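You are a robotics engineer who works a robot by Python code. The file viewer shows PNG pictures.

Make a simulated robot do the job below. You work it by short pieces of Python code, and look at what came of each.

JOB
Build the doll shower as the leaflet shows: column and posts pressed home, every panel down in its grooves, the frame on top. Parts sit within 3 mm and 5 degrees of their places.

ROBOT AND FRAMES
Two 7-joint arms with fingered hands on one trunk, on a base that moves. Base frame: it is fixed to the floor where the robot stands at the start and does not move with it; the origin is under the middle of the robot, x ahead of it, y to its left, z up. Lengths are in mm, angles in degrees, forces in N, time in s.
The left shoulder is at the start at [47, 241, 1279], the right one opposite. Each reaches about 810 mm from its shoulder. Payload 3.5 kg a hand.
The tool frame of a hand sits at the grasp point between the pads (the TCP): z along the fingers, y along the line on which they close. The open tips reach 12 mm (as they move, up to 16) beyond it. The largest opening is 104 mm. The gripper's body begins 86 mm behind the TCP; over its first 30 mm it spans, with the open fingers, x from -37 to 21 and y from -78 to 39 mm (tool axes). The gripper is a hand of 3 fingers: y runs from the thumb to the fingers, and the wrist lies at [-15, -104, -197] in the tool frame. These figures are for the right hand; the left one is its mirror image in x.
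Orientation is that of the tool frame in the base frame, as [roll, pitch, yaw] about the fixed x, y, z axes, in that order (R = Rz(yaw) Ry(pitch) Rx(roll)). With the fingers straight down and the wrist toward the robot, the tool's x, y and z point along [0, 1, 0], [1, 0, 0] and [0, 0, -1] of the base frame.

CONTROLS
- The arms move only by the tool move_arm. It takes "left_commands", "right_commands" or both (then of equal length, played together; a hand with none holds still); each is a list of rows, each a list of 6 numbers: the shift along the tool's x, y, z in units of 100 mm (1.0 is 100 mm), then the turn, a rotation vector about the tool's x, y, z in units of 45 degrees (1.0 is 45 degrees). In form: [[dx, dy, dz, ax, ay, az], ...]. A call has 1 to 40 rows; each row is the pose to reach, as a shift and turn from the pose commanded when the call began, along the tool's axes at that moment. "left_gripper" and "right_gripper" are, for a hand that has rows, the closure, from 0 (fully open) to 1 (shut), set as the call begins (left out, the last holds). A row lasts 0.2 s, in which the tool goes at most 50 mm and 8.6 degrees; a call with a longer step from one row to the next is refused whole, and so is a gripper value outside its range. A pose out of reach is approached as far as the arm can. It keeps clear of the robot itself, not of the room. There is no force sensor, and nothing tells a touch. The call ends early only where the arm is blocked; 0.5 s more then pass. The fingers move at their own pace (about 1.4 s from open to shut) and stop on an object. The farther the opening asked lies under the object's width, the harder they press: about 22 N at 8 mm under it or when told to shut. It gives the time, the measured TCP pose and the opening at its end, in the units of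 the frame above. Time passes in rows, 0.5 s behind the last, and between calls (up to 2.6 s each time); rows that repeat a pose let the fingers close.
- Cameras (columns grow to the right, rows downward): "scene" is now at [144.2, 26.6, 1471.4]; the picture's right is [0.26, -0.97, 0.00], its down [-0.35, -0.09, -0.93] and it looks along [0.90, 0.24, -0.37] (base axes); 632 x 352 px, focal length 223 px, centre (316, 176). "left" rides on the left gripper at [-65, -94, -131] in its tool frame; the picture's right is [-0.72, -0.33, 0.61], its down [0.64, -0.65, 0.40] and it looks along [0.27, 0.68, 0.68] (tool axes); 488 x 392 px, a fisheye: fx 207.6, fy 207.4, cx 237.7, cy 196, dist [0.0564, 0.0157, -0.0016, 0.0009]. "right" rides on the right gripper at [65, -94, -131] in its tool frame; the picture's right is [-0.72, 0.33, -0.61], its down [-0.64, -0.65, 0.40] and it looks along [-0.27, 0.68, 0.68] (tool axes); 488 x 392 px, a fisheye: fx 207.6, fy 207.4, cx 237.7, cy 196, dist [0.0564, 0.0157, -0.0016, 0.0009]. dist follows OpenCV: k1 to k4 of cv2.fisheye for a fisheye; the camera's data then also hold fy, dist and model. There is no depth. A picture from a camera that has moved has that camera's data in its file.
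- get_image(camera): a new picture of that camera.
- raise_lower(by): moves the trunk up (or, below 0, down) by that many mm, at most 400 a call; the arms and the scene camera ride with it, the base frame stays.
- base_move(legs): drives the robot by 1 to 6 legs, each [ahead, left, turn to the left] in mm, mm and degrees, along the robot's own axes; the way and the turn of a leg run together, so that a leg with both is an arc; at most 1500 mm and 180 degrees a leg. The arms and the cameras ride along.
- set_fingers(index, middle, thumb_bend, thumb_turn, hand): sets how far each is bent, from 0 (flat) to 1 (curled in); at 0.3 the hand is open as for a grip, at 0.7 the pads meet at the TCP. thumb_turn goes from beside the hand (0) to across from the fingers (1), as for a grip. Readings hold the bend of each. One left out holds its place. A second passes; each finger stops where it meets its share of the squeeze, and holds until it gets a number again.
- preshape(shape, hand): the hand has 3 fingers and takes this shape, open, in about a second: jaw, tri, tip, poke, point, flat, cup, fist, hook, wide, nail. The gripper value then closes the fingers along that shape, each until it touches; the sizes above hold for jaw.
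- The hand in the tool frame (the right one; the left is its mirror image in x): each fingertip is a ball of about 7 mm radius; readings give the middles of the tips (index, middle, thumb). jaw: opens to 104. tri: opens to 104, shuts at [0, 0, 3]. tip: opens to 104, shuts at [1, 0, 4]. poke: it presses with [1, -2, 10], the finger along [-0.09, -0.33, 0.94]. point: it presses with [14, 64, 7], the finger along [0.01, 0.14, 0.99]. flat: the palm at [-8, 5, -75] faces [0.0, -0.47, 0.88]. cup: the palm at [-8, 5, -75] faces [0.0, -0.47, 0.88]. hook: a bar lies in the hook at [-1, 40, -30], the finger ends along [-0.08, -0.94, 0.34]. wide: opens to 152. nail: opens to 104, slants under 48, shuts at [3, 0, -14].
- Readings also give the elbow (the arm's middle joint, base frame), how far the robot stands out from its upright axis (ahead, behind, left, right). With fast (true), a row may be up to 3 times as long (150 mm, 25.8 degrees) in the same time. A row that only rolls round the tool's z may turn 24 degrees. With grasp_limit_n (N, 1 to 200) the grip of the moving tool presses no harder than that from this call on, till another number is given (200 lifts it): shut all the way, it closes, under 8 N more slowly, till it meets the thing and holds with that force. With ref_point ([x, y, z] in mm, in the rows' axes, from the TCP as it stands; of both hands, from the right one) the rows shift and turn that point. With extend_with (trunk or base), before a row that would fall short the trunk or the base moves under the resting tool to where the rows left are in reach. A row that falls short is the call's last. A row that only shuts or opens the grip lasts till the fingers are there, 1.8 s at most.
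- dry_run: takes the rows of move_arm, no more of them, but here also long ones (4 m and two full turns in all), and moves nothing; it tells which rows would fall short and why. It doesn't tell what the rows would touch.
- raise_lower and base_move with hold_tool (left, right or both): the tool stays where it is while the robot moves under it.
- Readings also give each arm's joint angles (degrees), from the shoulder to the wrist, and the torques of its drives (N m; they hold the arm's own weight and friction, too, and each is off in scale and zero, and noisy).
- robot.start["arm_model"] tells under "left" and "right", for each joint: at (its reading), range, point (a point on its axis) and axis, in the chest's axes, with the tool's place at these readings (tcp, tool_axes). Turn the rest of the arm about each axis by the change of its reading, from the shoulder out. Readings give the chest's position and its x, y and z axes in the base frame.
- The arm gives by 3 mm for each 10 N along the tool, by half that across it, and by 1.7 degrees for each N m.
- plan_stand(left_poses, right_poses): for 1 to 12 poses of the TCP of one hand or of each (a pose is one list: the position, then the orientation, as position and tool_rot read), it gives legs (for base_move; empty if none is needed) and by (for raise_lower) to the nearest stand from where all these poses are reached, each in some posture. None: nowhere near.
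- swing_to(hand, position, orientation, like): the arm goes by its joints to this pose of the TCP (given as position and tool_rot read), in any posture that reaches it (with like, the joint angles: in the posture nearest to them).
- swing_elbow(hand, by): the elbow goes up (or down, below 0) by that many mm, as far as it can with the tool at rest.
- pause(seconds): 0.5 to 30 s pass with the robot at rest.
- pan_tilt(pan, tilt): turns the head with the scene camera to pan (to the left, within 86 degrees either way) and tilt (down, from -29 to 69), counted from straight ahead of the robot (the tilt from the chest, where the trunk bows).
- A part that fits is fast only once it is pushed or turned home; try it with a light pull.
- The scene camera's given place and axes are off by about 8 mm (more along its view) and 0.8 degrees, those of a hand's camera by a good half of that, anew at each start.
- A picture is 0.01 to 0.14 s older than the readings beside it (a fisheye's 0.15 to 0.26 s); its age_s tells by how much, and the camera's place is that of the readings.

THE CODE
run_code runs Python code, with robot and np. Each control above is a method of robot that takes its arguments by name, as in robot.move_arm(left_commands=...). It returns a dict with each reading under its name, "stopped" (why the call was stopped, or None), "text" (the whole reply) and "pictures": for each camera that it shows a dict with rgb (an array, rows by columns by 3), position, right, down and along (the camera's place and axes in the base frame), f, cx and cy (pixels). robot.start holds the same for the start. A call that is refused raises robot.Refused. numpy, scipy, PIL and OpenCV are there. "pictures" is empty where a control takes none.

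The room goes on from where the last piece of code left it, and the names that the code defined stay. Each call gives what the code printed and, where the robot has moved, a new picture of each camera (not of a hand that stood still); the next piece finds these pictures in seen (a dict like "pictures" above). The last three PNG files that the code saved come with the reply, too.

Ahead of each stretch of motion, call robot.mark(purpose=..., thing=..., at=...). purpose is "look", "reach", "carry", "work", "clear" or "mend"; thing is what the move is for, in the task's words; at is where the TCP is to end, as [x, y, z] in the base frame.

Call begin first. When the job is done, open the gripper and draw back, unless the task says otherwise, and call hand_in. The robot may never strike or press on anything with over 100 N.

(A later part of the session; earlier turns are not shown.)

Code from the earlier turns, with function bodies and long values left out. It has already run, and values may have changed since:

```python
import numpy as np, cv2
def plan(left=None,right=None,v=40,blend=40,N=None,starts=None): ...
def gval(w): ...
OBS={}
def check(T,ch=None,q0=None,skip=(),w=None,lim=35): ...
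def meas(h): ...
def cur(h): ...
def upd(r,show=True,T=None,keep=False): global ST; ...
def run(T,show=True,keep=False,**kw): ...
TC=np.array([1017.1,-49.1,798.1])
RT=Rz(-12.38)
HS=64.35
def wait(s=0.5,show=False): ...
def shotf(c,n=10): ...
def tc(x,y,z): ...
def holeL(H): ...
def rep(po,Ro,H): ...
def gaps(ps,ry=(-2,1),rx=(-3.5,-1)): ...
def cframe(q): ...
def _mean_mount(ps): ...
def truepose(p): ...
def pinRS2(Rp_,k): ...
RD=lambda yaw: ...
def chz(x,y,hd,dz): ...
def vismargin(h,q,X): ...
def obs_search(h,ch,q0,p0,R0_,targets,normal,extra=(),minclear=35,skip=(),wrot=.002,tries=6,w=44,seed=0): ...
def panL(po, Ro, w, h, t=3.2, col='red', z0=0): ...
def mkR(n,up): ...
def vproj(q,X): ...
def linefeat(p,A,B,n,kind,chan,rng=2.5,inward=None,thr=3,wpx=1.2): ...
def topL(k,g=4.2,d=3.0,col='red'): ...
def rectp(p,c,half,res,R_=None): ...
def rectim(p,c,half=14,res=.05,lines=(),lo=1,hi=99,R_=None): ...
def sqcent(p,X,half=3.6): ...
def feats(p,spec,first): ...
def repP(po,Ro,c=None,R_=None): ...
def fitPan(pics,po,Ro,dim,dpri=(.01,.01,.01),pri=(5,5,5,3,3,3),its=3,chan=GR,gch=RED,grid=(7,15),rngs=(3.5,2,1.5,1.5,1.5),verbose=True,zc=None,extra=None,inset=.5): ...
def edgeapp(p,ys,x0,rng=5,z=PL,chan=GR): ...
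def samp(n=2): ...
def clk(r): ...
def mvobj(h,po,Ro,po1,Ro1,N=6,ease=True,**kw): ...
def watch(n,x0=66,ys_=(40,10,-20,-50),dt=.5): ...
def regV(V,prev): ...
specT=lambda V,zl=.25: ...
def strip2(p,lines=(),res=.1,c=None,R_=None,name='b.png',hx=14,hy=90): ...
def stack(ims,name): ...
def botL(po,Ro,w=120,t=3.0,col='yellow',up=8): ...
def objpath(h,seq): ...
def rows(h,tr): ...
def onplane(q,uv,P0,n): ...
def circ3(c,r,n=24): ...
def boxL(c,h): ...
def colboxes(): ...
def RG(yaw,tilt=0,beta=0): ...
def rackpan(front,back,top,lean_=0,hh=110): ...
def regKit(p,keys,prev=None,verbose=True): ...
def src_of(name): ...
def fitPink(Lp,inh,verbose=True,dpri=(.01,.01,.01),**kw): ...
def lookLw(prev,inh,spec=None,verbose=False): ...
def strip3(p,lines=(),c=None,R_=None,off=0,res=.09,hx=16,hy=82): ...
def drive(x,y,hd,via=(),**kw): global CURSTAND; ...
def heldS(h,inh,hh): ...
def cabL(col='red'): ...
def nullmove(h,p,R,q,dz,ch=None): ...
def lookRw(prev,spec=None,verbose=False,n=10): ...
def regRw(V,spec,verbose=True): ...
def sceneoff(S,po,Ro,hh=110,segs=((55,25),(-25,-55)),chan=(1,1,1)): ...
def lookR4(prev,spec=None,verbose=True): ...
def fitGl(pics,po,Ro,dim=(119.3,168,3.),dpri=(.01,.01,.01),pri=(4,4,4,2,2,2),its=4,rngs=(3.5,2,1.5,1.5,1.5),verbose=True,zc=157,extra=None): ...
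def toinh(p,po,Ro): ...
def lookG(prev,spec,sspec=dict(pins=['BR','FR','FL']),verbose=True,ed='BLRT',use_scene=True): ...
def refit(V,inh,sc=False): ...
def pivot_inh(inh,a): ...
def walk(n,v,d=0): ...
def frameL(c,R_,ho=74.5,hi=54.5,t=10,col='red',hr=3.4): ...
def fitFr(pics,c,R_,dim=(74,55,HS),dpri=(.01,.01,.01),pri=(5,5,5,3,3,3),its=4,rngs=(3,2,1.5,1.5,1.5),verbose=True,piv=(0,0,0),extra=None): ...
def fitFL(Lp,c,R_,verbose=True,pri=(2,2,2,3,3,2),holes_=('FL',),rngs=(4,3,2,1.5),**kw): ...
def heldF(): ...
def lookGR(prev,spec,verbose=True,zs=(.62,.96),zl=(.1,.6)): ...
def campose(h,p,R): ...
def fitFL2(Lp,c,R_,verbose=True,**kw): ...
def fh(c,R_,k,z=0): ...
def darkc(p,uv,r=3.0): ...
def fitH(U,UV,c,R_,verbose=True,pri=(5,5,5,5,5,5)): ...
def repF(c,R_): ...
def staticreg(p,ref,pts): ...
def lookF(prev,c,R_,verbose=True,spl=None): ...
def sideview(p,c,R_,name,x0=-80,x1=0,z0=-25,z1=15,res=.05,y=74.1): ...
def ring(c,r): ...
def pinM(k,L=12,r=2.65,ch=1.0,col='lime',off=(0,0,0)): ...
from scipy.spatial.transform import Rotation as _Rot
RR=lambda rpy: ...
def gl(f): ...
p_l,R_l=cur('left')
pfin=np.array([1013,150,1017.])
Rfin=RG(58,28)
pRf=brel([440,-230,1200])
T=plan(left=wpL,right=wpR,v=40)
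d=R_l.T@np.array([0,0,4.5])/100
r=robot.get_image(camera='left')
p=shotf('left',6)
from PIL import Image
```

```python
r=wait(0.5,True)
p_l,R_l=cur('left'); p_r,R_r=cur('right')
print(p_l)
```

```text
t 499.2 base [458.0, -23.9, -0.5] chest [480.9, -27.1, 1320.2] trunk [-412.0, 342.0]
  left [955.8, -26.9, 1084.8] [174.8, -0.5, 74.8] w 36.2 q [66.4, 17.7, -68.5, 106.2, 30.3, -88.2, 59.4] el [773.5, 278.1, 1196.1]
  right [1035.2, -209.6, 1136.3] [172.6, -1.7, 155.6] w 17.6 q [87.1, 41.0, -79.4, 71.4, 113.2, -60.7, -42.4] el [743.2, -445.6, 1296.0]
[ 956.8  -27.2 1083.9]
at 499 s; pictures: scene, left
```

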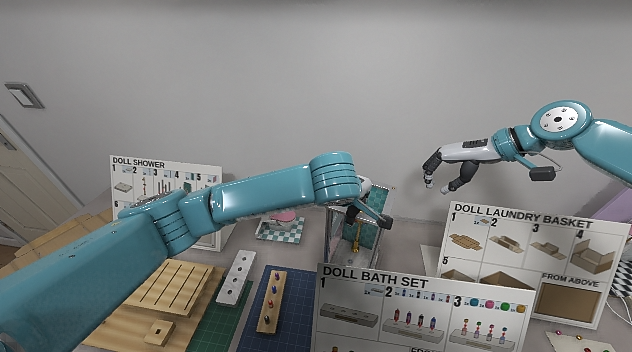

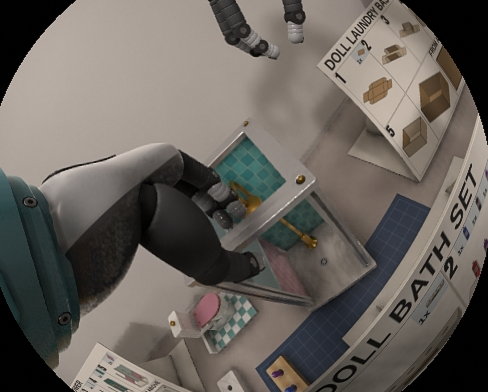

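```python
wpL=[(p_l+[0,0,30],R_l),(p_l+[0,0,66],R_l),(tc(-70,200,348),RG(66,14)),(pfin,Rfin)]
wpR=[(p_r+np.array([-20,-25,25]),R_r),(pRf,R_r)]
T=plan(left=wpL,right=wpR,v=36,blend=25)
for i in range(len(T['left'])):
    print(i,np.round(T['left'][i][0],0),np.round(T['right'][i][0],0))
check(T,w={'left':36,'right':60},skip=('topframe',))
```

```text
0 [ 957.  -27. 1091.] [1034. -211. 1138.]
1 [ 957.  -27. 1111.] [1030. -216. 1143.]
2 [ 957.  -26. 1143.] [1023. -224. 1151.]
3 [ 963.    1. 1149.] [1016. -232. 1159.]
4 [ 970.   34. 1149.] [1005. -237. 1165.]
5 [ 978.   68. 1148.] [ 992. -240. 1169.]
6 [ 985.  101. 1147.] [ 979. -243. 1174.]
7 [ 992.  135. 1147.] [ 966. -246. 1178.]
8 [ 999.  164. 1142.] [ 954. -249. 1183.]
9 [1003.  162. 1110.] [ 941. -252. 1188.]
10 [1007.  157. 1076.] [ 928. -255. 1192.]
11 [1010.  153. 1044.] [ 916. -258. 1196.]
12 [1012.  151. 1024.] [ 908. -260. 1199.]
13 [1013.  150. 1017.] [ 906. -260. 1200.]
left rows 14 ikerr 0.0 limit margin (22, 6) q [43.0, 52.0, -58.0, 103.0, 33.0, -25.0, 30.0] elbow [ 647.4  435.2 1172.1] {}
right rows 14 ikerr 0.0 limit margin (38, 4) q [92.0, 67.0, -77.0, 106.0, 115.0, -63.0, -29.0] elbow [ 641.5 -535.2 1322.9] {}
arm-arm 122
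at 499 s; pictures: none, as the robot has not moved
```

```python
run(T,right_gripper=0.0)
```

```text
left meas-cmd [-0.3  0.3  1.1] [-0.2, 0.24, 0.4]
    right meas-cmd [-2.1  1.7 -0.3] [-0.09, 0.04, 0.1]
t 502.4 base [458.0, -23.9, -0.5] chest [481.1, -26.3, 1318.3] trunk [-412.0, 342.0]
  left [1012.7, 150.3, 1018.1] [152.1, 0.3, 58.4] w 36.1 q [41.1, 51.4, -54.6, 104.0, 34.7, -26.3, 27.5] el [645.1, 434.5, 1165.1]
  right [903.6, -258.6, 1199.7] [172.7, -1.7, 155.7] w 101.6 q [92.6, 67.1, -77.1, 106.7, 115.0, -62.8, -28.5] el [643.1, -535.7, 1320.9]
at 502 s; pictures: scene, right, left
```

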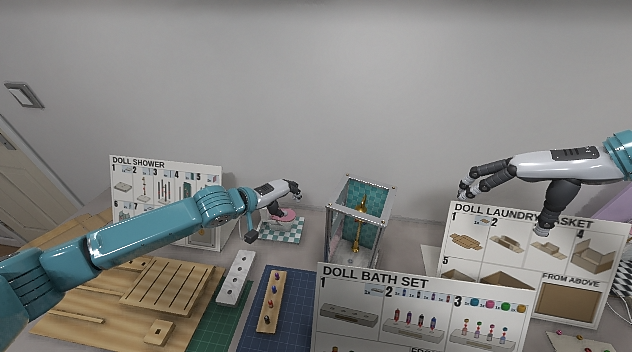

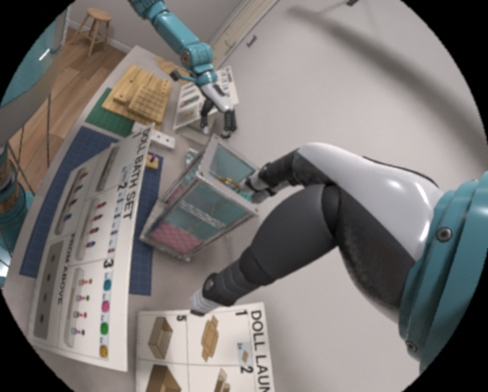

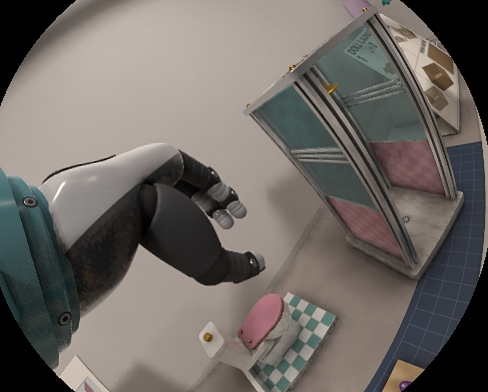

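```python
pl=shotf('left',16)
print({k:(np.round(v,3) if k!='rgb' and k!='f32' else None) for k,v in pl.items() if k in('position','along','right','down','f','cx','cy','model','dist','fy')})
import cv2
def rectify(p,target,fov_mm,size,up=np.array([0,0,1.]),level=False):
    c=np.array(p['position'],float); A=np.stack([p['right'],p['down'],p['along']],1)
    z=target-c; dist=np.linalg.norm(z); z/=dist
    x=np.cross(z,up); x/=np.linalg.norm(x); y=np.cross(z,x)
    W,H=size; f=W/fov_mm*dist
    u,v=np.meshgrid(np.arange(W)-W/2,np.arange(H)-H/2)
    D=u[...,None]/f*x+v[...,None]/f*y+z
    Dc=D@A
    r=np.hypot(Dc[...,0],Dc[...,1]); th=np.arctan2(r,Dc[...,2]); k=[0.0564,0.0157,-0.0016,0.0009]
    td=th*(1+k[0]*th**2+k[1]*th**4+k[2]*th**6+k[3]*th**8)
    mx=(207.6*td*Dc[...,0]/r+237.7).astype(np.float32); my=(207.4*td*Dc[...,1]/r+196).astype(np.float32)
    im=cv2.remap(p['f32'].astype(np.float32),mx,my,cv2.INTER_CUBIC)
    return np.clip(im,0,255).astype(np.uint8)
Image.fromarray(rectify(pl,tc(0,0,280),260,(1800,700))).save('a.png')
Image.fromarray(rectify(pl,tc(0,0,170),330,(1100,1500))).save('b.png')
```

```text
Traceback (most recent call last):
  File "code378", line 2, in <module>
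    print({k:(np.round(v,3) if k!='rgb' and k!='f32' else None) for k,v in pl.items() if k in('position','along','right','down','f','cx','cy','model','dist','fy')})
              ~~~~~~~~^^^^^
numpy._core._exceptions._UFuncNoLoopError: ufunc 'multiply' did not contain a loop with signature matching types (dtype('<U7'), dtype('float64')) -> None
at 502 s; pictures: none, as the robot has not moved
```

```python
print(pl['position'],pl['along'],pl.keys())
import cv2
def rectify(p,target,fov_mm,size,up=np.array([0,0,1.])):
    c=np.array(p['position'],float); A=np.stack([p['right'],p['down'],p['along']],1)
    z=target-c; dist=np.linalg.norm(z); z/=dist
    x=np.cross(z,up); x/=np.linalg.norm(x); y=np.cross(z,x)
    W,H=size; f=W/fov_mm*dist
    u,v=np.meshgrid(np.arange(W)-W/2,np.arange(H)-H/2)
    D=u[...,None]/f*x+v[...,None]/f*y+z
    Dc=D@A
    r=np.hypot(Dc[...,0],Dc[...,1]); th=np.arctan2(r,Dc[...,2]); k=[0.0564,0.0157,-0.0016,0.0009]
    td=th*(1+k[0]*th**2+k[1]*th**4+k[2]*th**6+k[3]*th**8)
    mx=(207.6*td*Dc[...,0]/r+237.7).astype(np.float32); my=(207.4*td*Dc[...,1]/r+196).astype(np.float32)
    im=cv2.remap(p['f32'].astype(np.float32),mx,my,cv2.INTER_CUBIC)
    return np.clip(im,0,255).astype(np.uint8)
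Image.fromarray(rectify(pl,tc(0,0,280),260,(1800,700))).save('a.png')
Image.fromarray(rectify(pl,tc(0,0,170),330,(1100,1500))).save('b.png')
```

```text
[ 856.2  170.2 1089.4] [ 0.9 -0.3 -0.3] dict_keys(['position', 'right', 'down', 'along', 'f', 'cx', 'cy', 'fy', 'dist', 'model', 'age_s', 'rgb', 'cam', 'tools', 'cmd', 'tips', 'stand', 'pivot', 'f32'])
at 502 s; pictures: a.png, b.png
```

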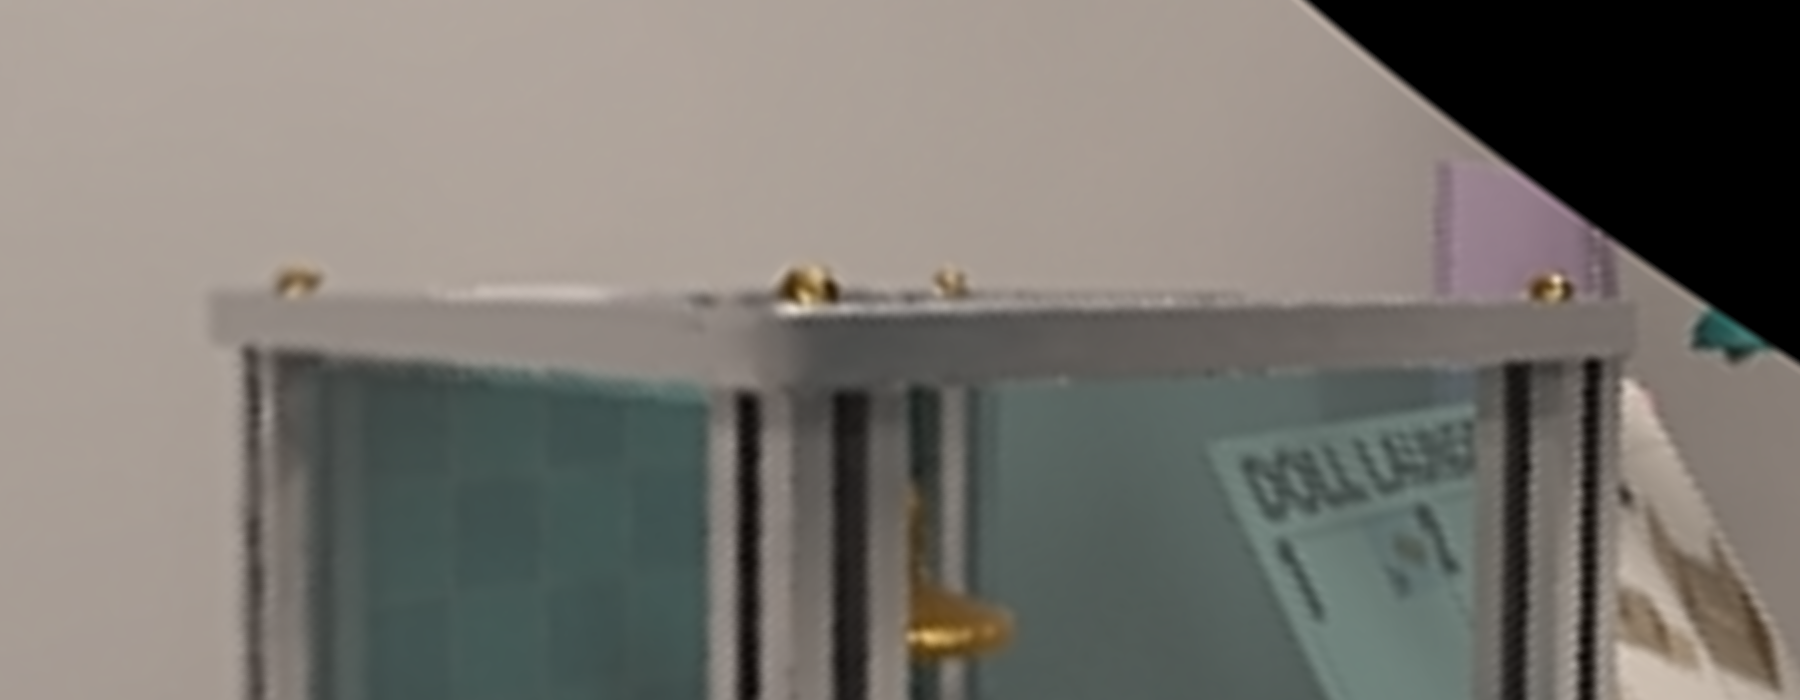

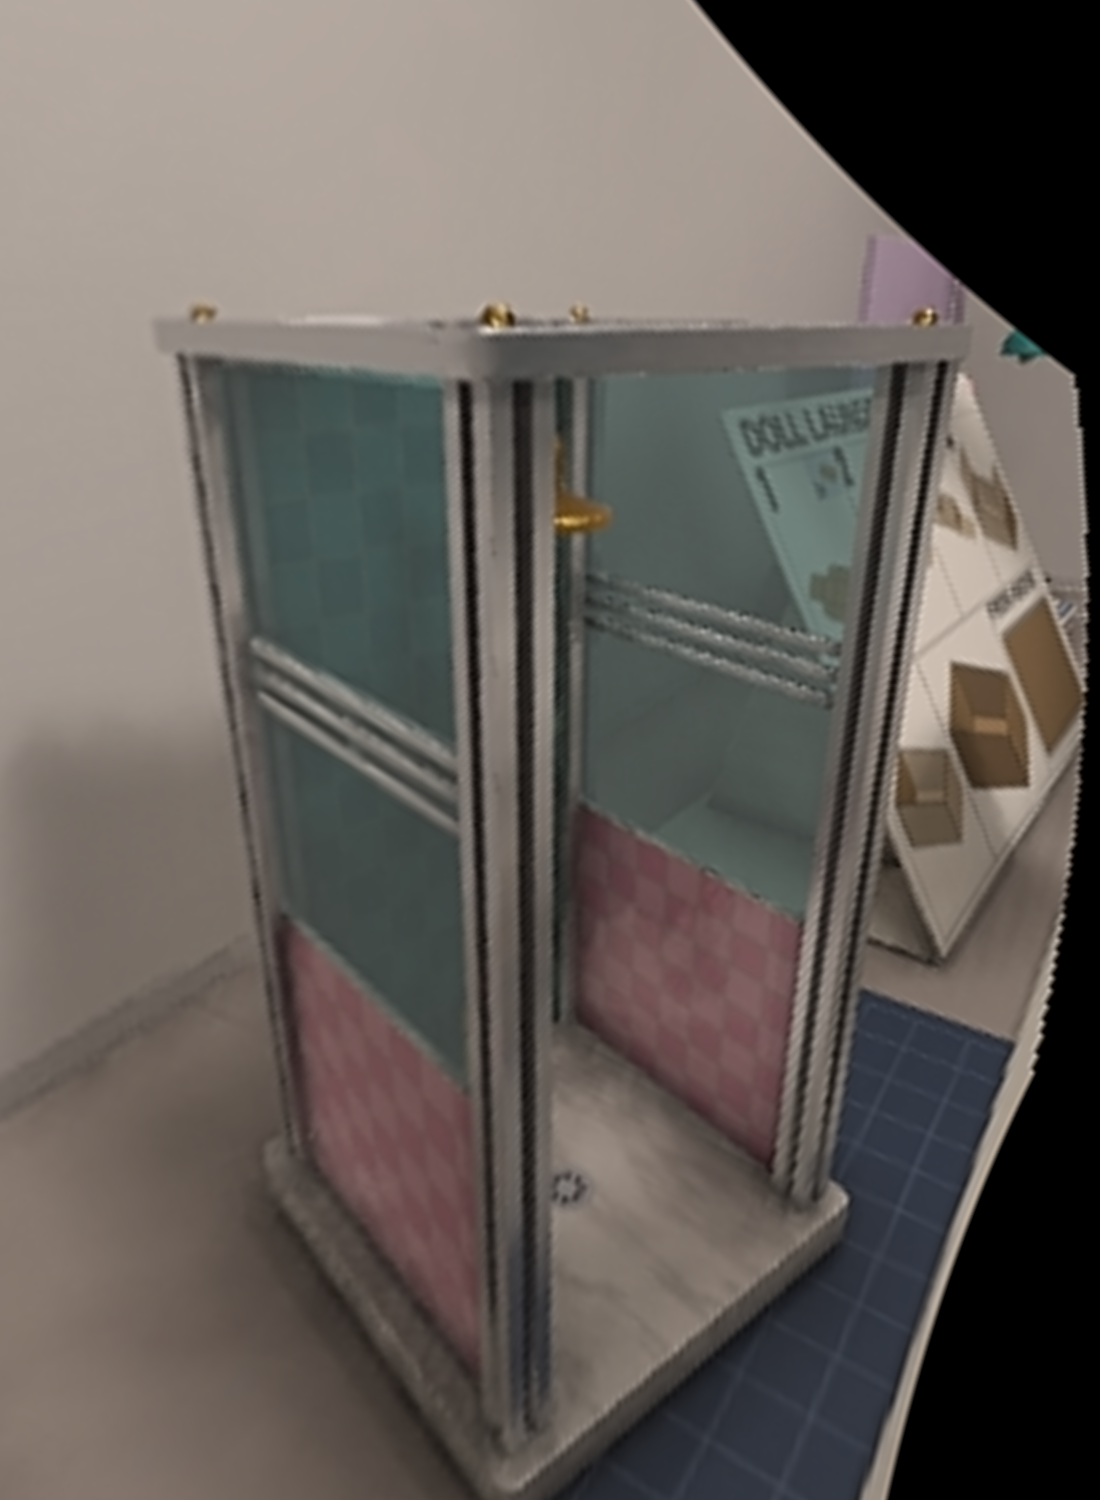

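```python
import os,glob
print(os.getcwd()); 
fs=sorted(glob.glob('*.png'),key=os.path.getmtime)
print([(f,Image.open(f).size) for f in fs])
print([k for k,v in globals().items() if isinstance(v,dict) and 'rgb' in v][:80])
```

```text
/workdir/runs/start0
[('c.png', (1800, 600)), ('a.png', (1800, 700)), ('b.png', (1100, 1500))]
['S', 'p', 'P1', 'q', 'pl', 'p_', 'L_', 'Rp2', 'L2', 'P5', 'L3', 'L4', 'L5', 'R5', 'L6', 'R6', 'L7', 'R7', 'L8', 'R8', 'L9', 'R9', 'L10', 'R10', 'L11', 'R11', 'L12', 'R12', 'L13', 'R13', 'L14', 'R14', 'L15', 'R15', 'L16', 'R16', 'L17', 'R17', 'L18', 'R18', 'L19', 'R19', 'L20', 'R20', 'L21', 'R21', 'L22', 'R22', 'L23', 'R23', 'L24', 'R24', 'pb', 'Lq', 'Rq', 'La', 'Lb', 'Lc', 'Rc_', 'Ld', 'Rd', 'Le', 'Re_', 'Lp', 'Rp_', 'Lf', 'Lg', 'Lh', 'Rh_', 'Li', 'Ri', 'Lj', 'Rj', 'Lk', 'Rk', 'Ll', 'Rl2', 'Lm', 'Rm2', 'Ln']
at 502 s; pictures: none, as the robot has not moved
```

```python
print(OBS['leafShower'])
pics={k:v for k,v in globals().items() if isinstance(v,dict) and 'rgb' in v and 'position' in v}
for c,v in robot.start['pictures'].items(): pics['start_'+c]=v
o=OBS['leafShower']
cands=[x for x in (o if isinstance(o,(list,tuple)) else o.values())]
print([np.shape(x) for x in cands])
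for k,v in pics.items():
    print(k,v['rgb'].shape[:2],np.round(v['position']),np.round(v['along'],2))
```

```text
(array([1030.6,  621.1,  915. ]), array([  3. , 209. , 153.6]), array([[ 0.9, -0.1,  0.5],
       [ 0. ,  1. ,  0. ],
       [-0.5,  0. ,  0.9]]))
[(3,), (3,), (3, 3)]
S (352, 632) [ 597.   -8. 1478.] [ 0.8  0.2 -0.6]
p (392, 488) [ 838.  -64. 1206.] [ 0.8  0.1 -0.6]
P1 (352, 632) [ 258.  472. 1443.] [ 0.8  0.2 -0.6]
q (392, 488) [ 857.  171. 1087.] [ 0.9 -0.3 -0.3]
pl (392, 488) [ 856.  170. 1089.] [ 0.9 -0.3 -0.3]
p_ (392, 488) [915.  87. 991.] [ 0.4 -0.9 -0.2]
L_ (392, 488) [894.  69. 977.] [ 0.7  0.  -0.7]
Rp2 (392, 488) [ 914. -198. 1022.] [ 0.4  0.7 -0.6]
L2 (392, 488) [894.  69. 977.] [ 0.7  0.  -0.7]
P5 (392, 488) [1014.   24. 1268.] [ 0.6 -0.2 -0.8]
L3 (392, 488) [894.  69. 977.] [ 0.7  0.  -0.7]
L4 (392, 488) [661. 841. 933.] [ 0.3 -0.7 -0.7]
L5 (392, 488) [894.  70. 977.] [ 0.7  0.  -0.7]
R5 (392, 488) [1015.   23. 1236.] [ 0.6 -0.2 -0.8]
L6 (392, 488) [ 731.  740. 1275.] [ 0.8 -0.2 -0.6]
R6 (392, 488) [1016.   24. 1233.] [ 0.6 -0.2 -0.8]
L7 (392, 488) [ 764.  268. 1274.] [ 0.8 -0.2 -0.6]
R7 (392, 488) [1016.   23. 1236.] [ 0.6 -0.2 -0.8]
L8 (392, 488) [894.  69. 977.] [ 0.7  0.  -0.7]
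R8 (392, 488) [1016.   24. 1237.] [ 0.6 -0.2 -0.8]
L9 (392, 488) [894.  70. 977.] [ 0.7  0.  -0.7]
R9 (392, 488) [1019.   26. 1237.] [ 0.6 -0.2 -0.8]
L10 (392, 488) [894.  70. 977.] [ 0.7  0.  -0.7]
R10 (392, 488) [1020.   27. 1234.] [ 0.6 -0.2 -0.8]
L11 (392, 488) [893.  70. 977.] [ 0.7  0.  -0.7]
R11 (392, 488) [1019.   26. 1233.] [ 0.6 -0.2 -0.8]
L12 (392, 488) [894.  70. 977.] [ 0.7  0.  -0.7]
R12 (392, 488) [1018.   25. 1236.] [ 0.6 -0.2 -0.8]
L13 (392, 488) [894.  69. 977.] [ 0.7  0.  -0.7]
R13 (392, 488) [1018.   24. 1233.] [ 0.6 -0.2 -0.8]
L14 (392, 488) [894.  68. 978.] [ 0.7  0.  -0.7]
R14 (392, 488) [1018.   23. 1231.] [ 0.6 -0.2 -0.8]
L15 (392, 488) [893.  68. 978.] [ 0.7  0.  -0.7]
R15 (392, 488) [1013.   16. 1230.] [ 0.6 -0.1 -0.8]
L16 (392, 488) [895.  70. 976.] [ 0.7  0.  -0.7]
R16 (392, 488) [1015.   18. 1236.] [ 0.6 -0.1 -0.8]
L17 (392, 488) [895.  70. 976.] [ 0.7  0.  -0.7]
R17 (392, 488) [ 956.  114. 1209.] [ 0.7 -0.3 -0.6]
L18 (392, 488) [895.  70. 976.] [ 0.7  0.  -0.7]
R18 (392, 488) [ 960.   95. 1210.] [ 0.7 -0.3 -0.6]
L19 (392, 488) [894.  70. 976.] [ 0.7  0.  -0.7]
R19 (392, 488) [ 957.   92. 1206.] [ 0.7 -0.3 -0.6]
L20 (392, 488) [895.  70. 976.] [ 0.7  0.  -0.7]
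R20 (392, 488) [ 955.   99. 1206.] [ 0.7 -0.3 -0.6]
L21 (392, 488) [895.  70. 976.] [ 0.7  0.  -0.7]
R21 (392, 488) [ 955.  105. 1206.] [ 0.7 -0.3 -0.6]
L22 (392, 488) [895.  70. 976.] [ 0.7  0.  -0.7]
R22 (392, 488) [ 975.   78. 1213.] [ 0.7 -0.3 -0.7]
L23 (392, 488) [893.  68. 979.] [ 0.7  0.  -0.7]
R23 (392, 488) [1014.   26. 1218.] [ 0.6 -0.2 -0.8]
L24 (392, 488) [895.  69. 977.] [ 0.7  0.  -0.7]
R24 (392, 488) [1014.   26. 1223.] [ 0.6 -0.2 -0.8]
pb (392, 488) [ 812. -318. 1293.] [ 0.7 -0.  -0.7]
Lq (392, 488) [ 847.  234. 1322.] [ 0.7 -0.6 -0.3]
Rq (392, 488) [ 811. -259. 1291.] [ 0.7 -0.  -0.7]
La (392, 488) [ 932.  191. 1050.] [ 0.5 -0.8 -0.3]
Lb (392, 488) [ 935.  189. 1018.] [ 0.5 -0.8 -0.3]
Lc (392, 488) [ 936.  191. 1012.] [ 0.5 -0.8 -0.3]
Rc_ (392, 488) [ 811. -259. 1291.] [ 0.7 -0.  -0.7]
Ld (392, 488) [ 935.  190. 1009.] [ 0.5 -0.8 -0.3]
Rd (392, 488) [ 812. -318. 1293.] [ 0.7 -0.  -0.7]
Le (392, 488) [ 906.  180. 1000.] [ 0.5 -0.8 -0.3]
Re_ (392, 488) [ 811. -318. 1293.] [ 0.7 -0.  -0.7]
Lp (392, 488) [ 837.  -62. 1208.] [ 0.8  0.1 -0.6]
Rp_ (392, 488) [ 913. -198. 1030.] [ 0.4  0.7 -0.6]
Lf (392, 488) [ 906.  180. 1002.] [ 0.5 -0.8 -0.3]
Lg (392, 488) [920.  79. 989.] [ 0.4 -0.9 -0.2]
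Lh (392, 488) [ 839.  -60. 1248.] [ 0.8  0.1 -0.6]
Rh_ (392, 488) [ 811. -259. 1291.] [ 0.7 -0.  -0.7]
Li (392, 488) [918.  78. 995.] [ 0.4 -0.9 -0.2]
Ri (392, 488) [ 811. -259. 1291.] [ 0.7 -0.  -0.7]
Lj (392, 488) [921.  78. 988.] [ 0.4 -0.9 -0.2]
Rj (392, 488) [ 811. -259. 1291.] [ 0.7 -0.  -0.7]
Lk (392, 488) [922.  82. 986.] [ 0.4 -0.9 -0.2]
Rk (392, 488) [ 811. -259. 1291.] [ 0.7 -0.  -0.7]
Ll (392, 488) [922.  82. 986.] [ 0.4 -0.9 -0.2]
Rl2 (392, 488) [ 811. -259. 1291.] [ 0.7 -0.  -0.7]
Lm (392, 488) [923.  83. 988.] [ 0.4 -0.9 -0.2]
Rm2 (392, 488) [ 811. -259. 1291.] [ 0.7 -0.  -0.7]
Ln (392, 488) [923.  83. 989.] [ 0.4 -0.9 -0.2]
Rn2 (392, 488) [ 811. -259. 1291.] [ 0.7 -0.  -0.7]
Lg1 (392, 488) [ 758.  845. 1008.] [ 0.7 -0.6 -0.3]
Lg2 (392, 488) [ 759.  825. 1011.] [ 0.7 -0.6 -0.3]
Sf (352, 632) [ 600.   24. 1462.] [ 0.8  0.2 -0.6]
Sm (352, 632) [ 613.   24. 1416.] [ 0.8  0.2 -0.6]
Lo (392, 488) [922.  83. 986.] [ 0.4 -0.9 -0.2]
Ro_r (392, 488) [ 811. -259. 1291.] [ 0.7 -0.  -0.7]
Lp1 (392, 488) [926.  84. 985.] [ 0.4 -0.9 -0.2]
Rp1 (392, 488) [ 811. -259. 1291.] [ 0.7 -0.  -0.7]
Sp1 (352, 632) [ 613.   24. 1416.] [ 0.8  0.2 -0.6]
Lq1 (392, 488) [892.  69. 985.] [ 0.5 -0.9 -0.2]
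Rq1 (392, 488) [ 811. -259. 1291.] [ 0.7 -0.  -0.7]
Sq1 (352, 632) [ 613.   24. 1416.] [ 0.8  0.2 -0.6]
Lq2 (392, 488) [893.  68. 978.] [ 0.5 -0.9 -0.2]
Rq2 (392, 488) [ 810. -259. 1291.] [ 0.7 -0.  -0.7]
Sq2 (352, 632) [ 612.   24. 1416.] [ 0.8  0.2 -0.6]
Lq3 (392, 488) [894.  70. 987.] [ 0.5 -0.9 -0.2]
Rq3 (392, 488) [ 812. -258. 1292.] [ 0.7 -0.  -0.7]
Sq3 (352, 632) [ 613.   24. 1416.] [ 0.8  0.2 -0.6]
R__ (392, 488) [ 812. -318. 1292.] [ 0.7 -0.  -0.7]
Lz (392, 488) [ 754.  680. 1168.] [ 0.3 -0.8 -0.6]
Sz (352, 632) [ 544.  606. 1518.] [ 0.8  0.2 -0.6]
Rz_ (392, 488) [ 762.  320. 1392.] [ 0.7 -0.  -0.7]
Sg1 (352, 632) [ 544.  605. 1518.] [ 0.8  0.2 -0.6]
Lg3 (392, 488) [ 794.  779. 1332.] [ 0.7 -0.6 -0.3]
Sa (352, 632) [ 614.  -34. 1417.] [ 0.8  0.2 -0.6]
Rc_2 (392, 488) [ 812. -318. 1293.] [ 0.7 -0.  -0.7]
Rpr (392, 488) [ 810. -319. 1292.] [ 0.7 -0.  -0.7]
pv (352, 632) [ 614.  -34. 1417.] [ 0.8  0.2 -0.6]
Rt1_ (392, 488) [ 769.  305. 1185.] [ 0.2  0.7 -0.7]
Lt1 (392, 488) [ 945.  747. 1319.] [-0.  -0.1 -1. ]
St1 (352, 632) [ 536.  576. 1533.] [ 0.8  0.2 -0.6]
Rt2_ (392, 488) [ 769.  305. 1185.] [ 0.2  0.7 -0.7]
L38 (392, 488) [1080.   57. 1199.] [-0.  -0.1 -1. ]
Rr_ (392, 488) [ 990.   18. 1248.] [ 0.7 -0.4 -0.7]
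Lk1 (392, 488) [ 744.  686. 1006.] [ 0.3 -0.8 -0.6]
Lk2 (392, 488) [ 755.  548. 1063.] [ 0.3 -0.8 -0.6]
Lk3 (392, 488) [ 755.  547. 1103.] [ 0.3 -0.8 -0.6]
Rk1 (392, 488) [ 759.  366. 1001.] [ 0.2  0.8 -0.5]
Sk1 (352, 632) [ 563.  392. 1478.] [ 0.8  0.2 -0.6]
P_ (392, 488) [1014.  142. 1188.] [-0.  -0.8 -0.6]
P10 (392, 488) [1014.  142. 1188.] [-0.  -0.8 -0.6]
P9 (392, 488) [1016.  141. 1199.] [-0.  -0.8 -0.6]
start_scene (352, 632) [ 144.   27. 1471.] [ 0.9  0.2 -0.4]
start_right (392, 488) [ 335.  -10. 1243.] [ 0.7 -0.3 -0.7]
start_left (392, 488) [ 349.  271. 1172.] [ 0.7  0.3 -0.7]
at 502 s; pictures: none, as the robot has not moved
```

```python
c0,hs_,Rl_=OBS['leafShower']
def leafview(p,W=1500):
    H=int(W*hs_[2]/hs_[1])
    u,v=np.meshgrid(np.linspace(1.08,-1.08,W),np.linspace(1.08,-1.08,H))
    X=c0+u[...,None]*hs_[1]*Rl_[:,1]+v[...,None]*hs_[2]*Rl_[:,2]
    A=np.stack([p['right'],p['down'],p['along']],1); Dc=(X-p['position'])@A
    if p['rgb'].shape[1]==632:
        mx=p['f']*Dc[...,0]/Dc[...,2]+p['cx']; my=p['f']*Dc[...,1]/Dc[...,2]+p['cy']
    else:
        r=np.hypot(Dc[...,0],Dc[...,1]); th=np.arctan2(r,Dc[...,2]); k=[0.0564,0.0157,-0.0016,0.0009]
        td=th*(1+k[0]*th**2+k[1]*th**4+k[2]*th**6+k[3]*th**8)
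        mx=207.6*td*Dc[...,0]/r+237.7; my=207.4*td*Dc[...,1]/r+196
    return cv2.remap(p['rgb'],mx.astype(np.float32),my.astype(np.float32),cv2.INTER_CUBIC)
Image.fromarray(leafview(pics['Lg1'],1300)).save('a.png')
Image.fromarray(leafview(pics['Lz'],1300)).save('b.png')
Image.fromarray(leafview(pics['Rk1'],1300)).save('c.png')
```

```text
at 502 s; pictures: a.png, b.png, c.png
```

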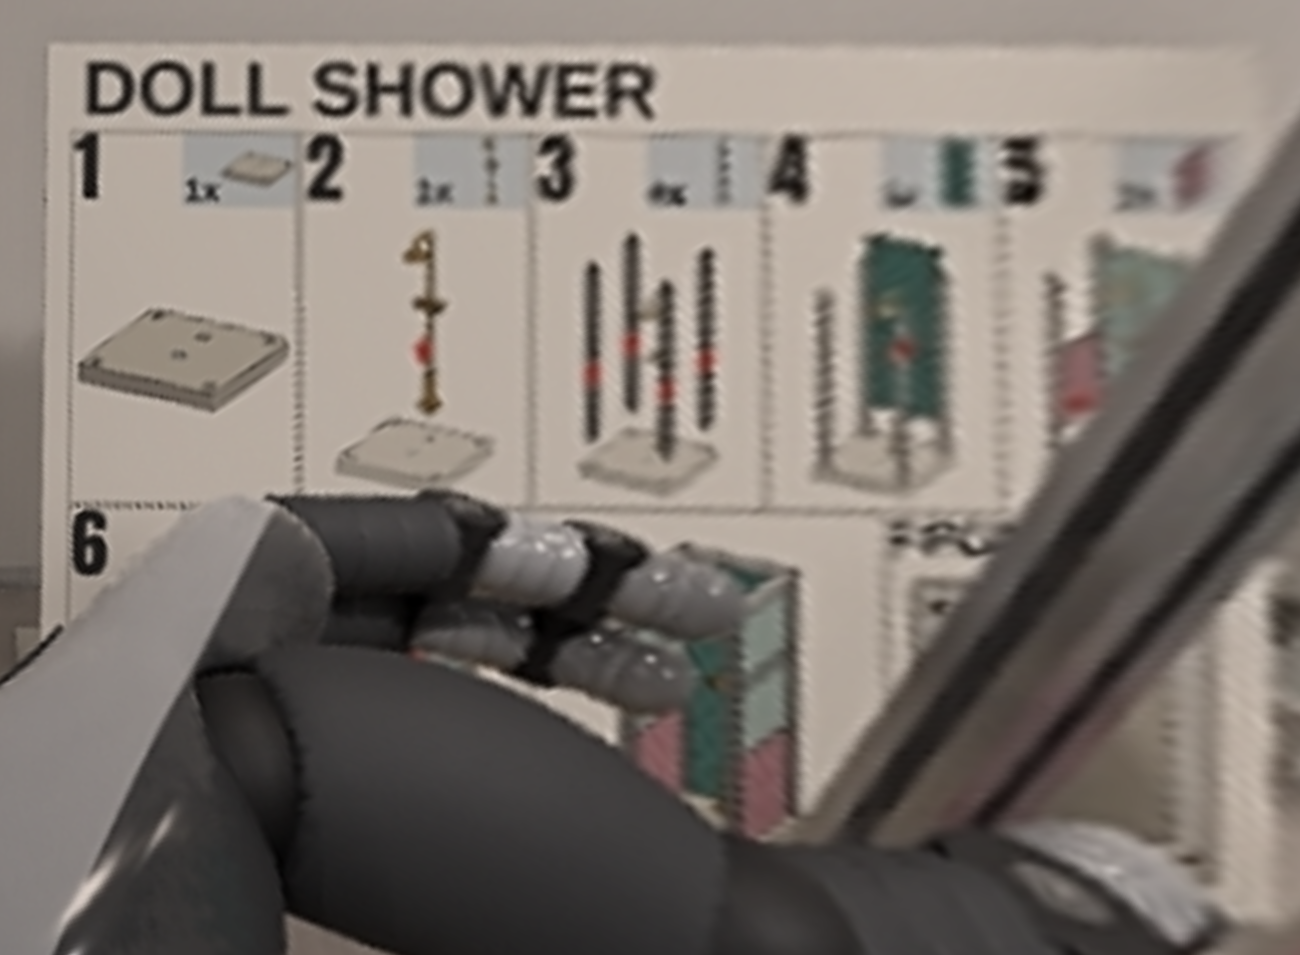

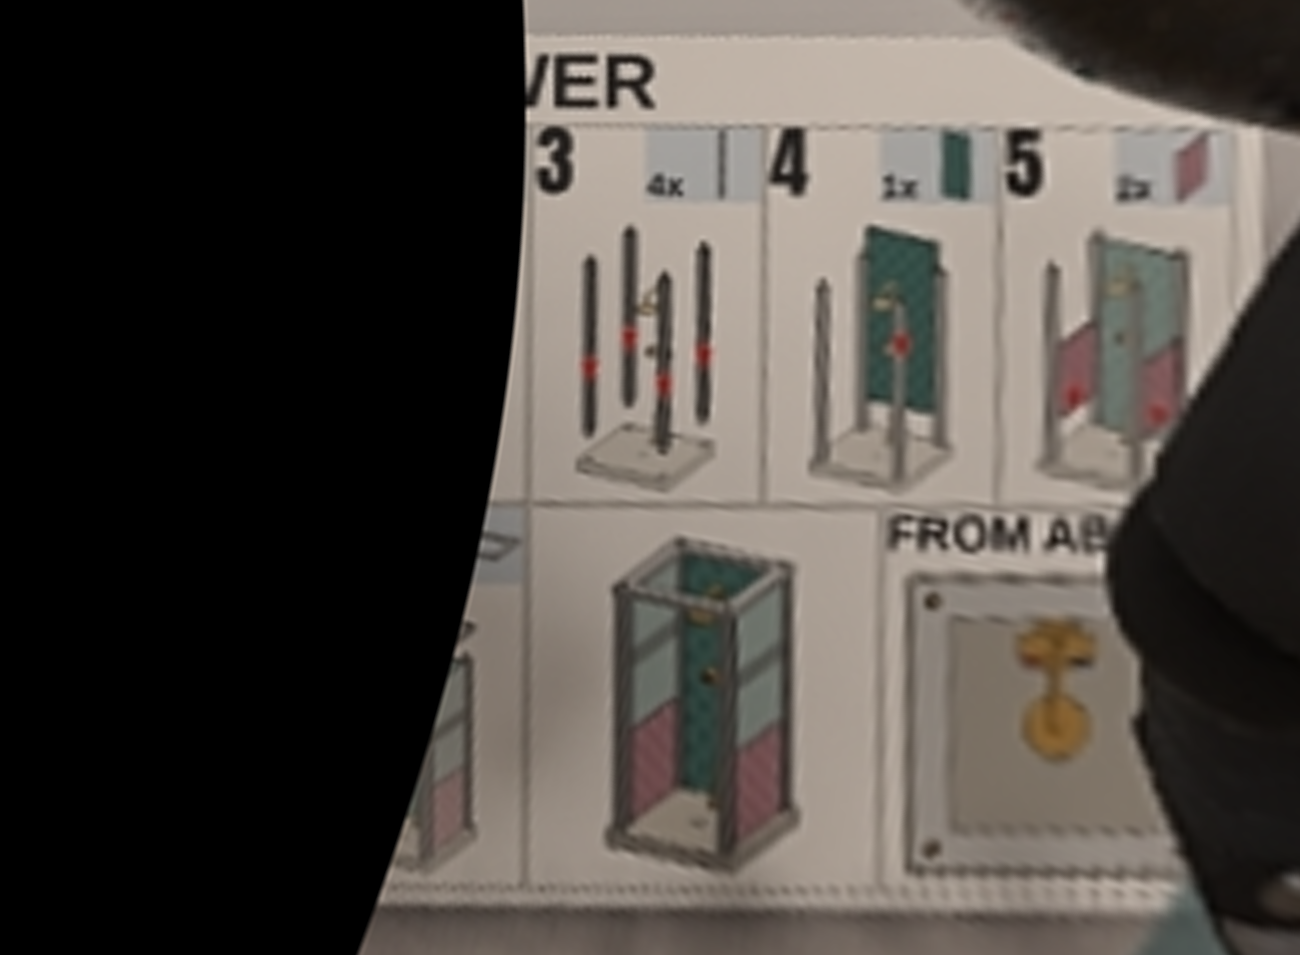

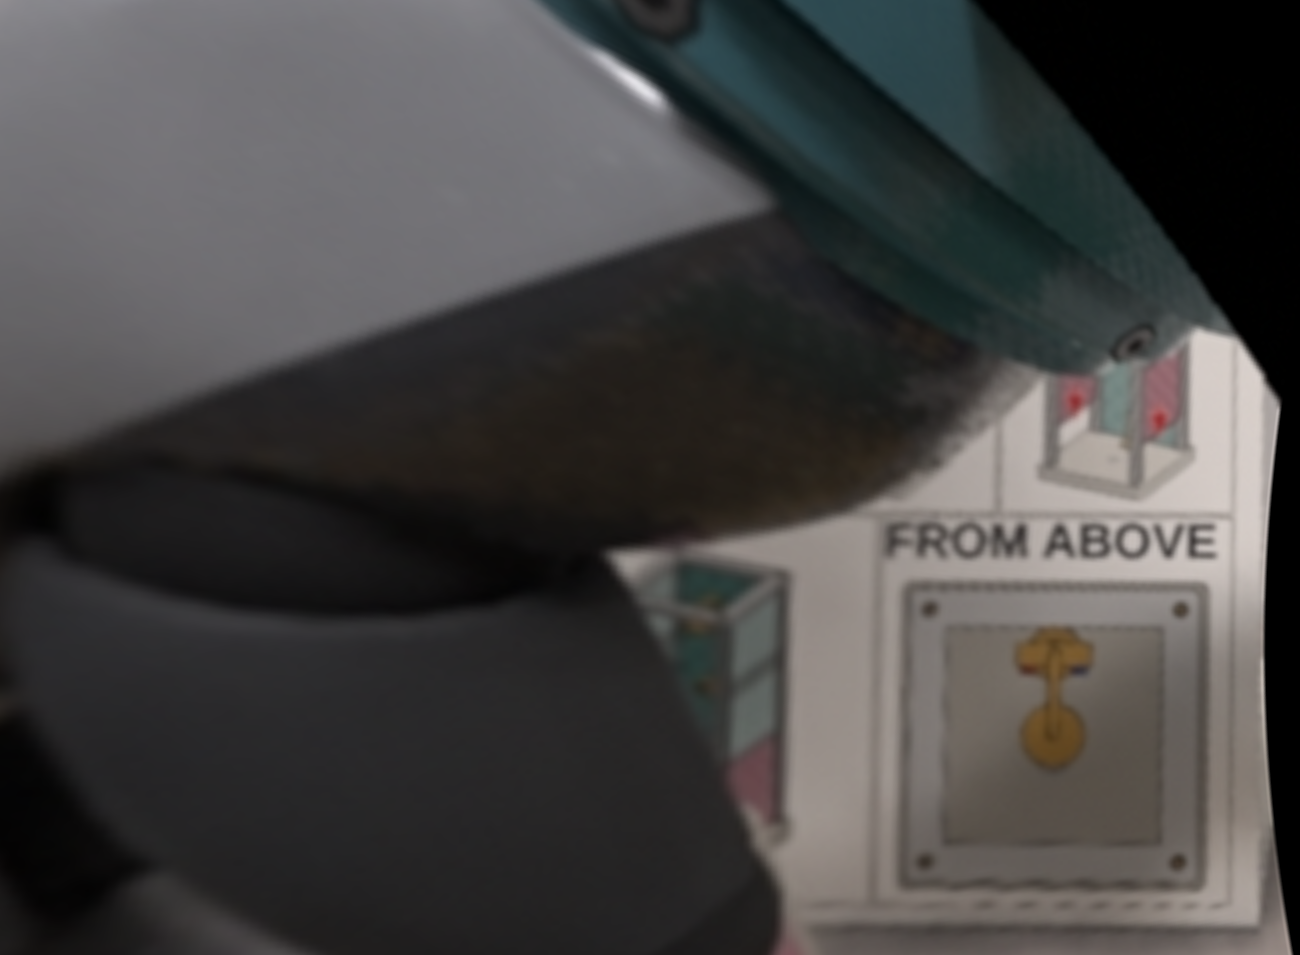

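```python
ch_,hh_,Rh2=OBS['colhead']; ct_,ht_,_=OBS['coltube']
print('head',RT.T@(ch_-TC),hh_,'tube',RT.T@(ct_-TC),ht_)
ps_=shotf('scene',16); pr_=shotf('right',16)
im=Image.fromarray(ps_['rgb']).crop((310,160,410,275)).resize((1100,1265),Image.BICUBIC); im.save('a.png')
# bearing of pins and head in the left picture
def rect_uv(p,target,fov_mm,size,X):
    c=np.array(p['position'],float); z=target-c; dist=np.linalg.norm(z); z/=dist
    x=np.cross(z,[0,0,1.]); x/=np.linalg.norm(x); y=np.cross(z,x); W,H=size; f=W/fov_mm*dist
    d=X-c; return np.array([f*(d@x)/(d@z)+W/2,f*(d@y)/(d@z)+H/2])
for nm,X in dict(BL=tc(HS,HS,292),FL=tc(-HS,HS,292),BR=tc(HS,-HS,292),FR=tc(-HS,-HS,292),head=ch_).items():
    print(nm,rect_uv(pl,tc(0,0,280),260,(1800,700),X))
Image.fromarray(rectify(pr_,tc(0,0,170),400,(1100,1300))).save('b.png')
```

```text
head [ -2.   0. 242.] [17.  16.5 10. ] tube [ 42.4   0.  130. ] [  4.   4. 130.]
BL [294. 267.]
FL [799.5 264.4]
BR [949.9 268.1]
FR [1550.9  266.7]
head [908.7 613.3]
at 502 s; pictures: a.png, b.png
```

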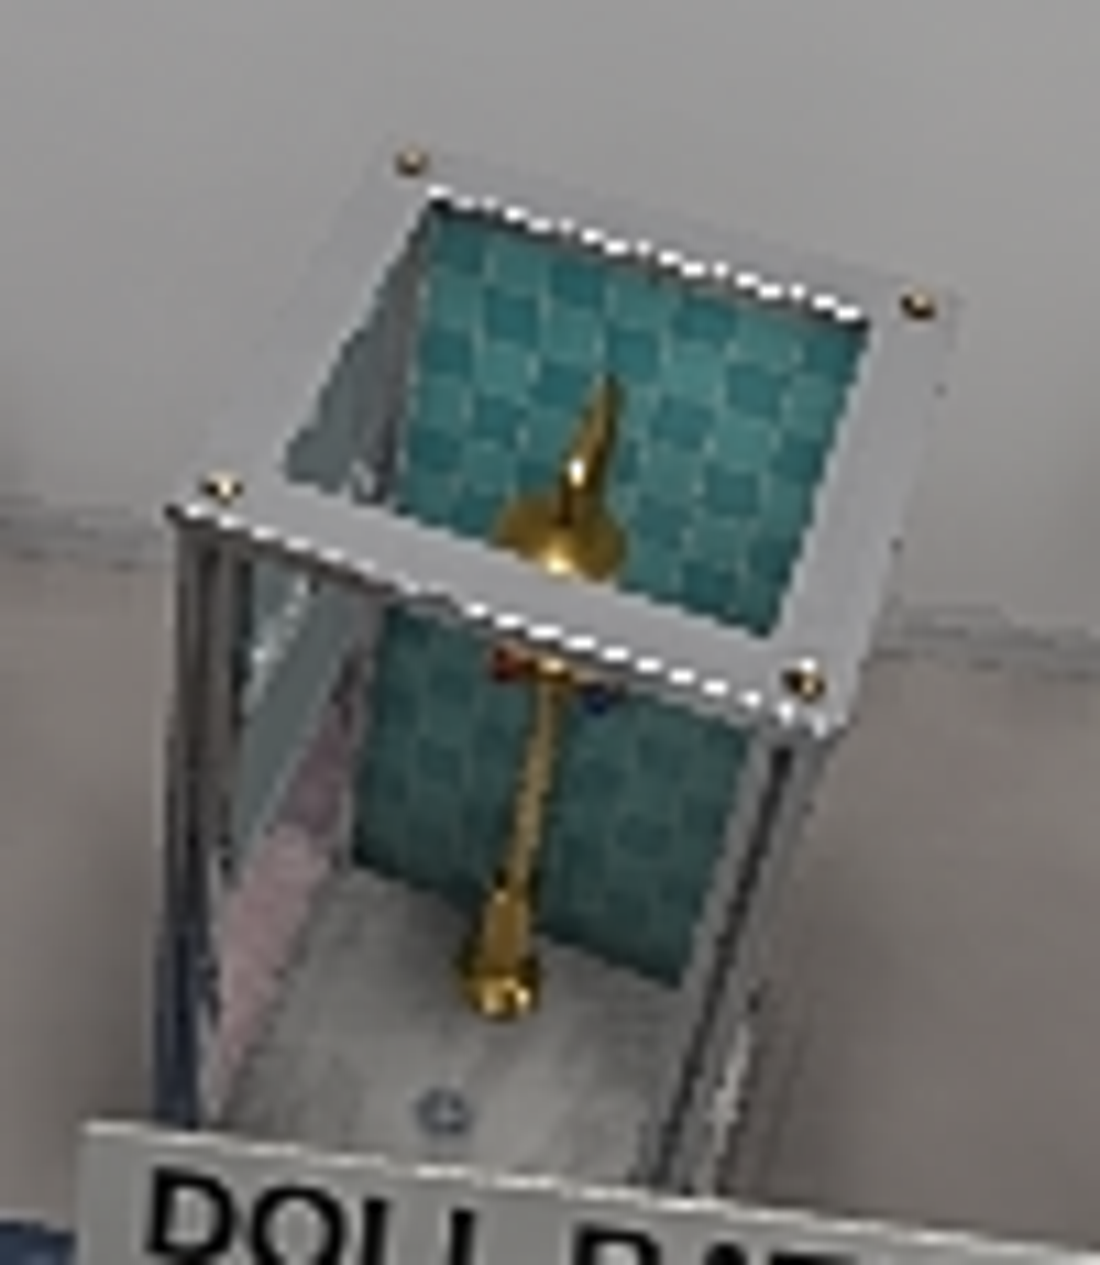

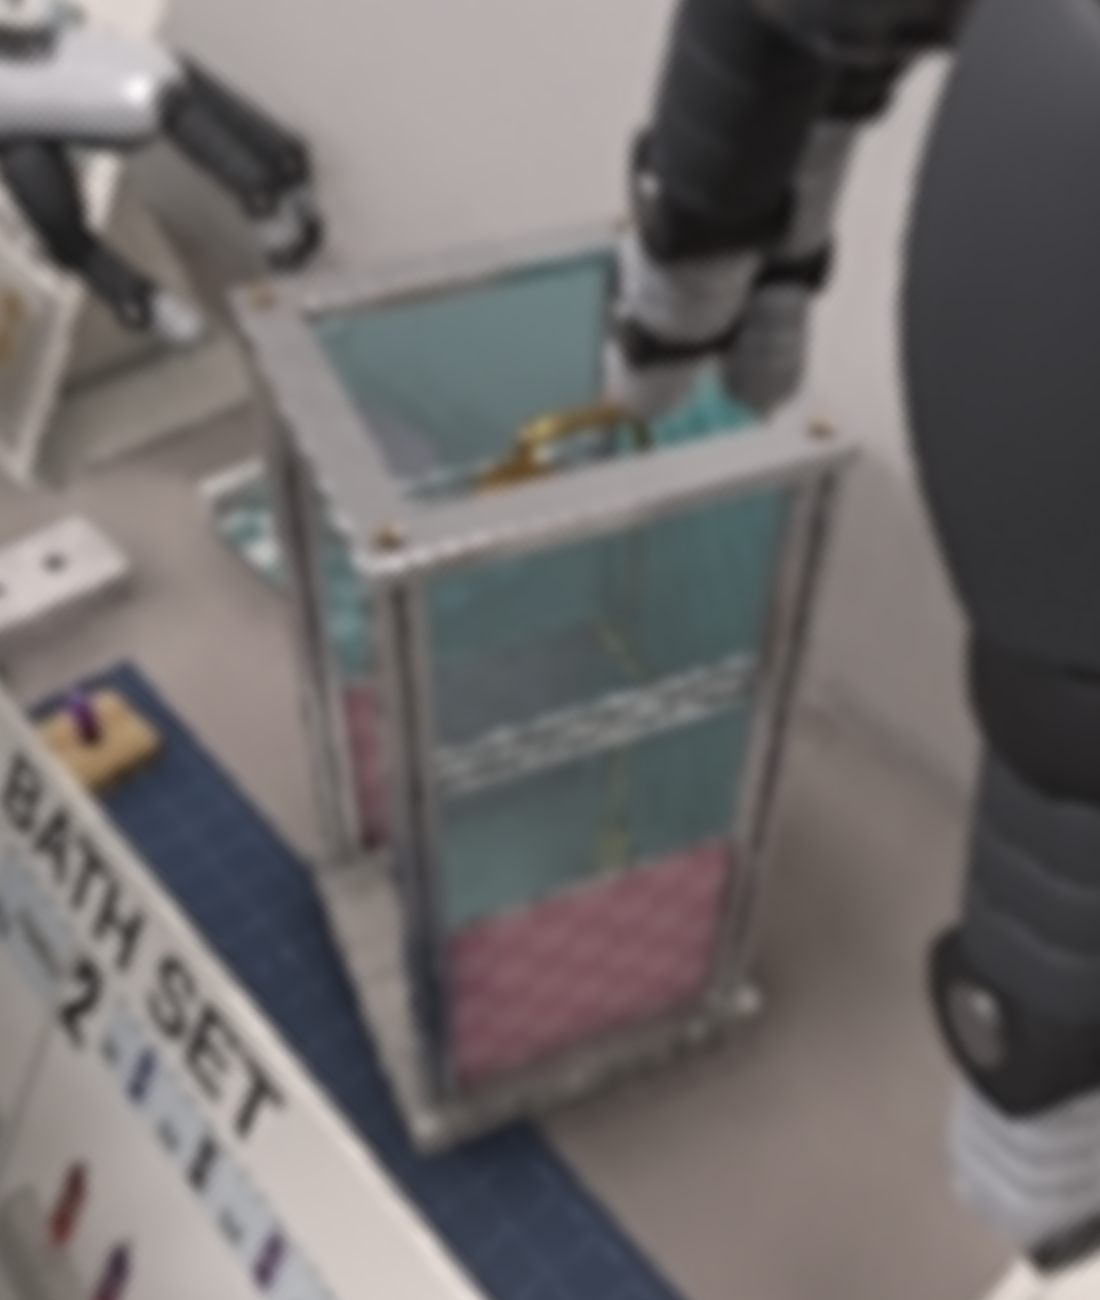

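```python
from scipy.optimize import least_squares
def px(u,v): return np.array([310+u/11-0.5,160+v/11-0.5])
obs={'BL':(px(410,161),tc(HS,HS,291)),'BR':(px(917,304),tc(HS,-HS,291)),'FL':(px(223,488),tc(-HS,HS,291)),'FR':(px(803,682),tc(-HS,-HS,291)),'foot':(px(499,975),tc(42.4,0,3)),'drain':(px(441,1113),tc(0,0,0))}
A0=np.stack([ps_['right'],ps_['down'],ps_['along']],1); c00=np.array(ps_['position'],float)
def prj(X,e):
    A=_Rot.from_rotvec(np.radians(e[3:])).as_matrix()@A0; d=(X-(c00+e[:3]))@A
    return np.array([ps_['f']*d[0]/d[2]+ps_['cx'],ps_['f']*d[1]/d[2]+ps_['cy']])
def res(e): return np.concatenate([(prj(X,e)-u)/0.25 for k,(u,X) in obs.items() if k!='drain']+[e[:3]/8,e[3:]/0.8])
s_=least_squares(res,np.zeros(6)); print(s_.x,{k:np.round(prj(X,s_.x)-u,2) for k,(u,X) in obs.items()})
for nm,uv,x0 in [('head',px(560,548),-2),('armfront',px(575,470),0),('armback',px(610,385),40)]:
    q_=least_squares(lambda a:prj(tc(x0,a[0],a[1]),s_.x)-uv,[0,245]); print(nm,q_.x)
```

```text
[-1.2  0.8 -1.7 -0.3  0.4 -0.5] {'BL': array([0. , 0.2]), 'BR': array([0.1, 0.1]), 'FL': array([-0.2, -0.1]), 'FR': array([ 0.1, -0.1]), 'foot': array([ 0. , -0.1]), 'drain': array([ 1.4, -2.1])}
head [ -1.4 241.3]
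armfront [ -1.2 266.1]
armback [  0.3 259.2]
at 502 s; pictures: none, as the robot has not moved
```

```python
pend=np.array([925,215,1120.])
T=plan(left=[(pend,Rfin)],v=36)
check(T,w={'left':104})
robot.mark(purpose='clear',thing='doll shower',at=[float(x) for x in pend])
run(T,left_gripper=0.0)
```

```text
left rows 6 ikerr 0.0 limit margin (15, 4) q [39.0, 80.0, -47.0, 129.0, 46.0, -26.0, 35.0] elbow [ 564.   506.8 1268.4] {}
    left meas-cmd [-1.  -0.4 -2.1] [-0.22, 0.02, 0.0]
t 504.1 base [458.0, -23.9, -0.5] chest [481.1, -26.3, 1318.3] trunk [-412.0, 342.0]
  left [924.0, 214.6, 1117.9] [151.9, 0.2, 58.0] w 98.7 q [37.7, 79.9, -46.5, 128.7, 44.8, -25.3, 35.2] el [562.3, 505.5, 1267.6]
  right [903.7, -258.7, 1199.6] [172.5, -1.7, 155.6] w 101.6 q [92.6, 67.1, -77.1, 106.6, 115.0, -62.8, -28.6] el [641.9, -536.8, 1324.4]
at 504 s; pictures: scene, left
```

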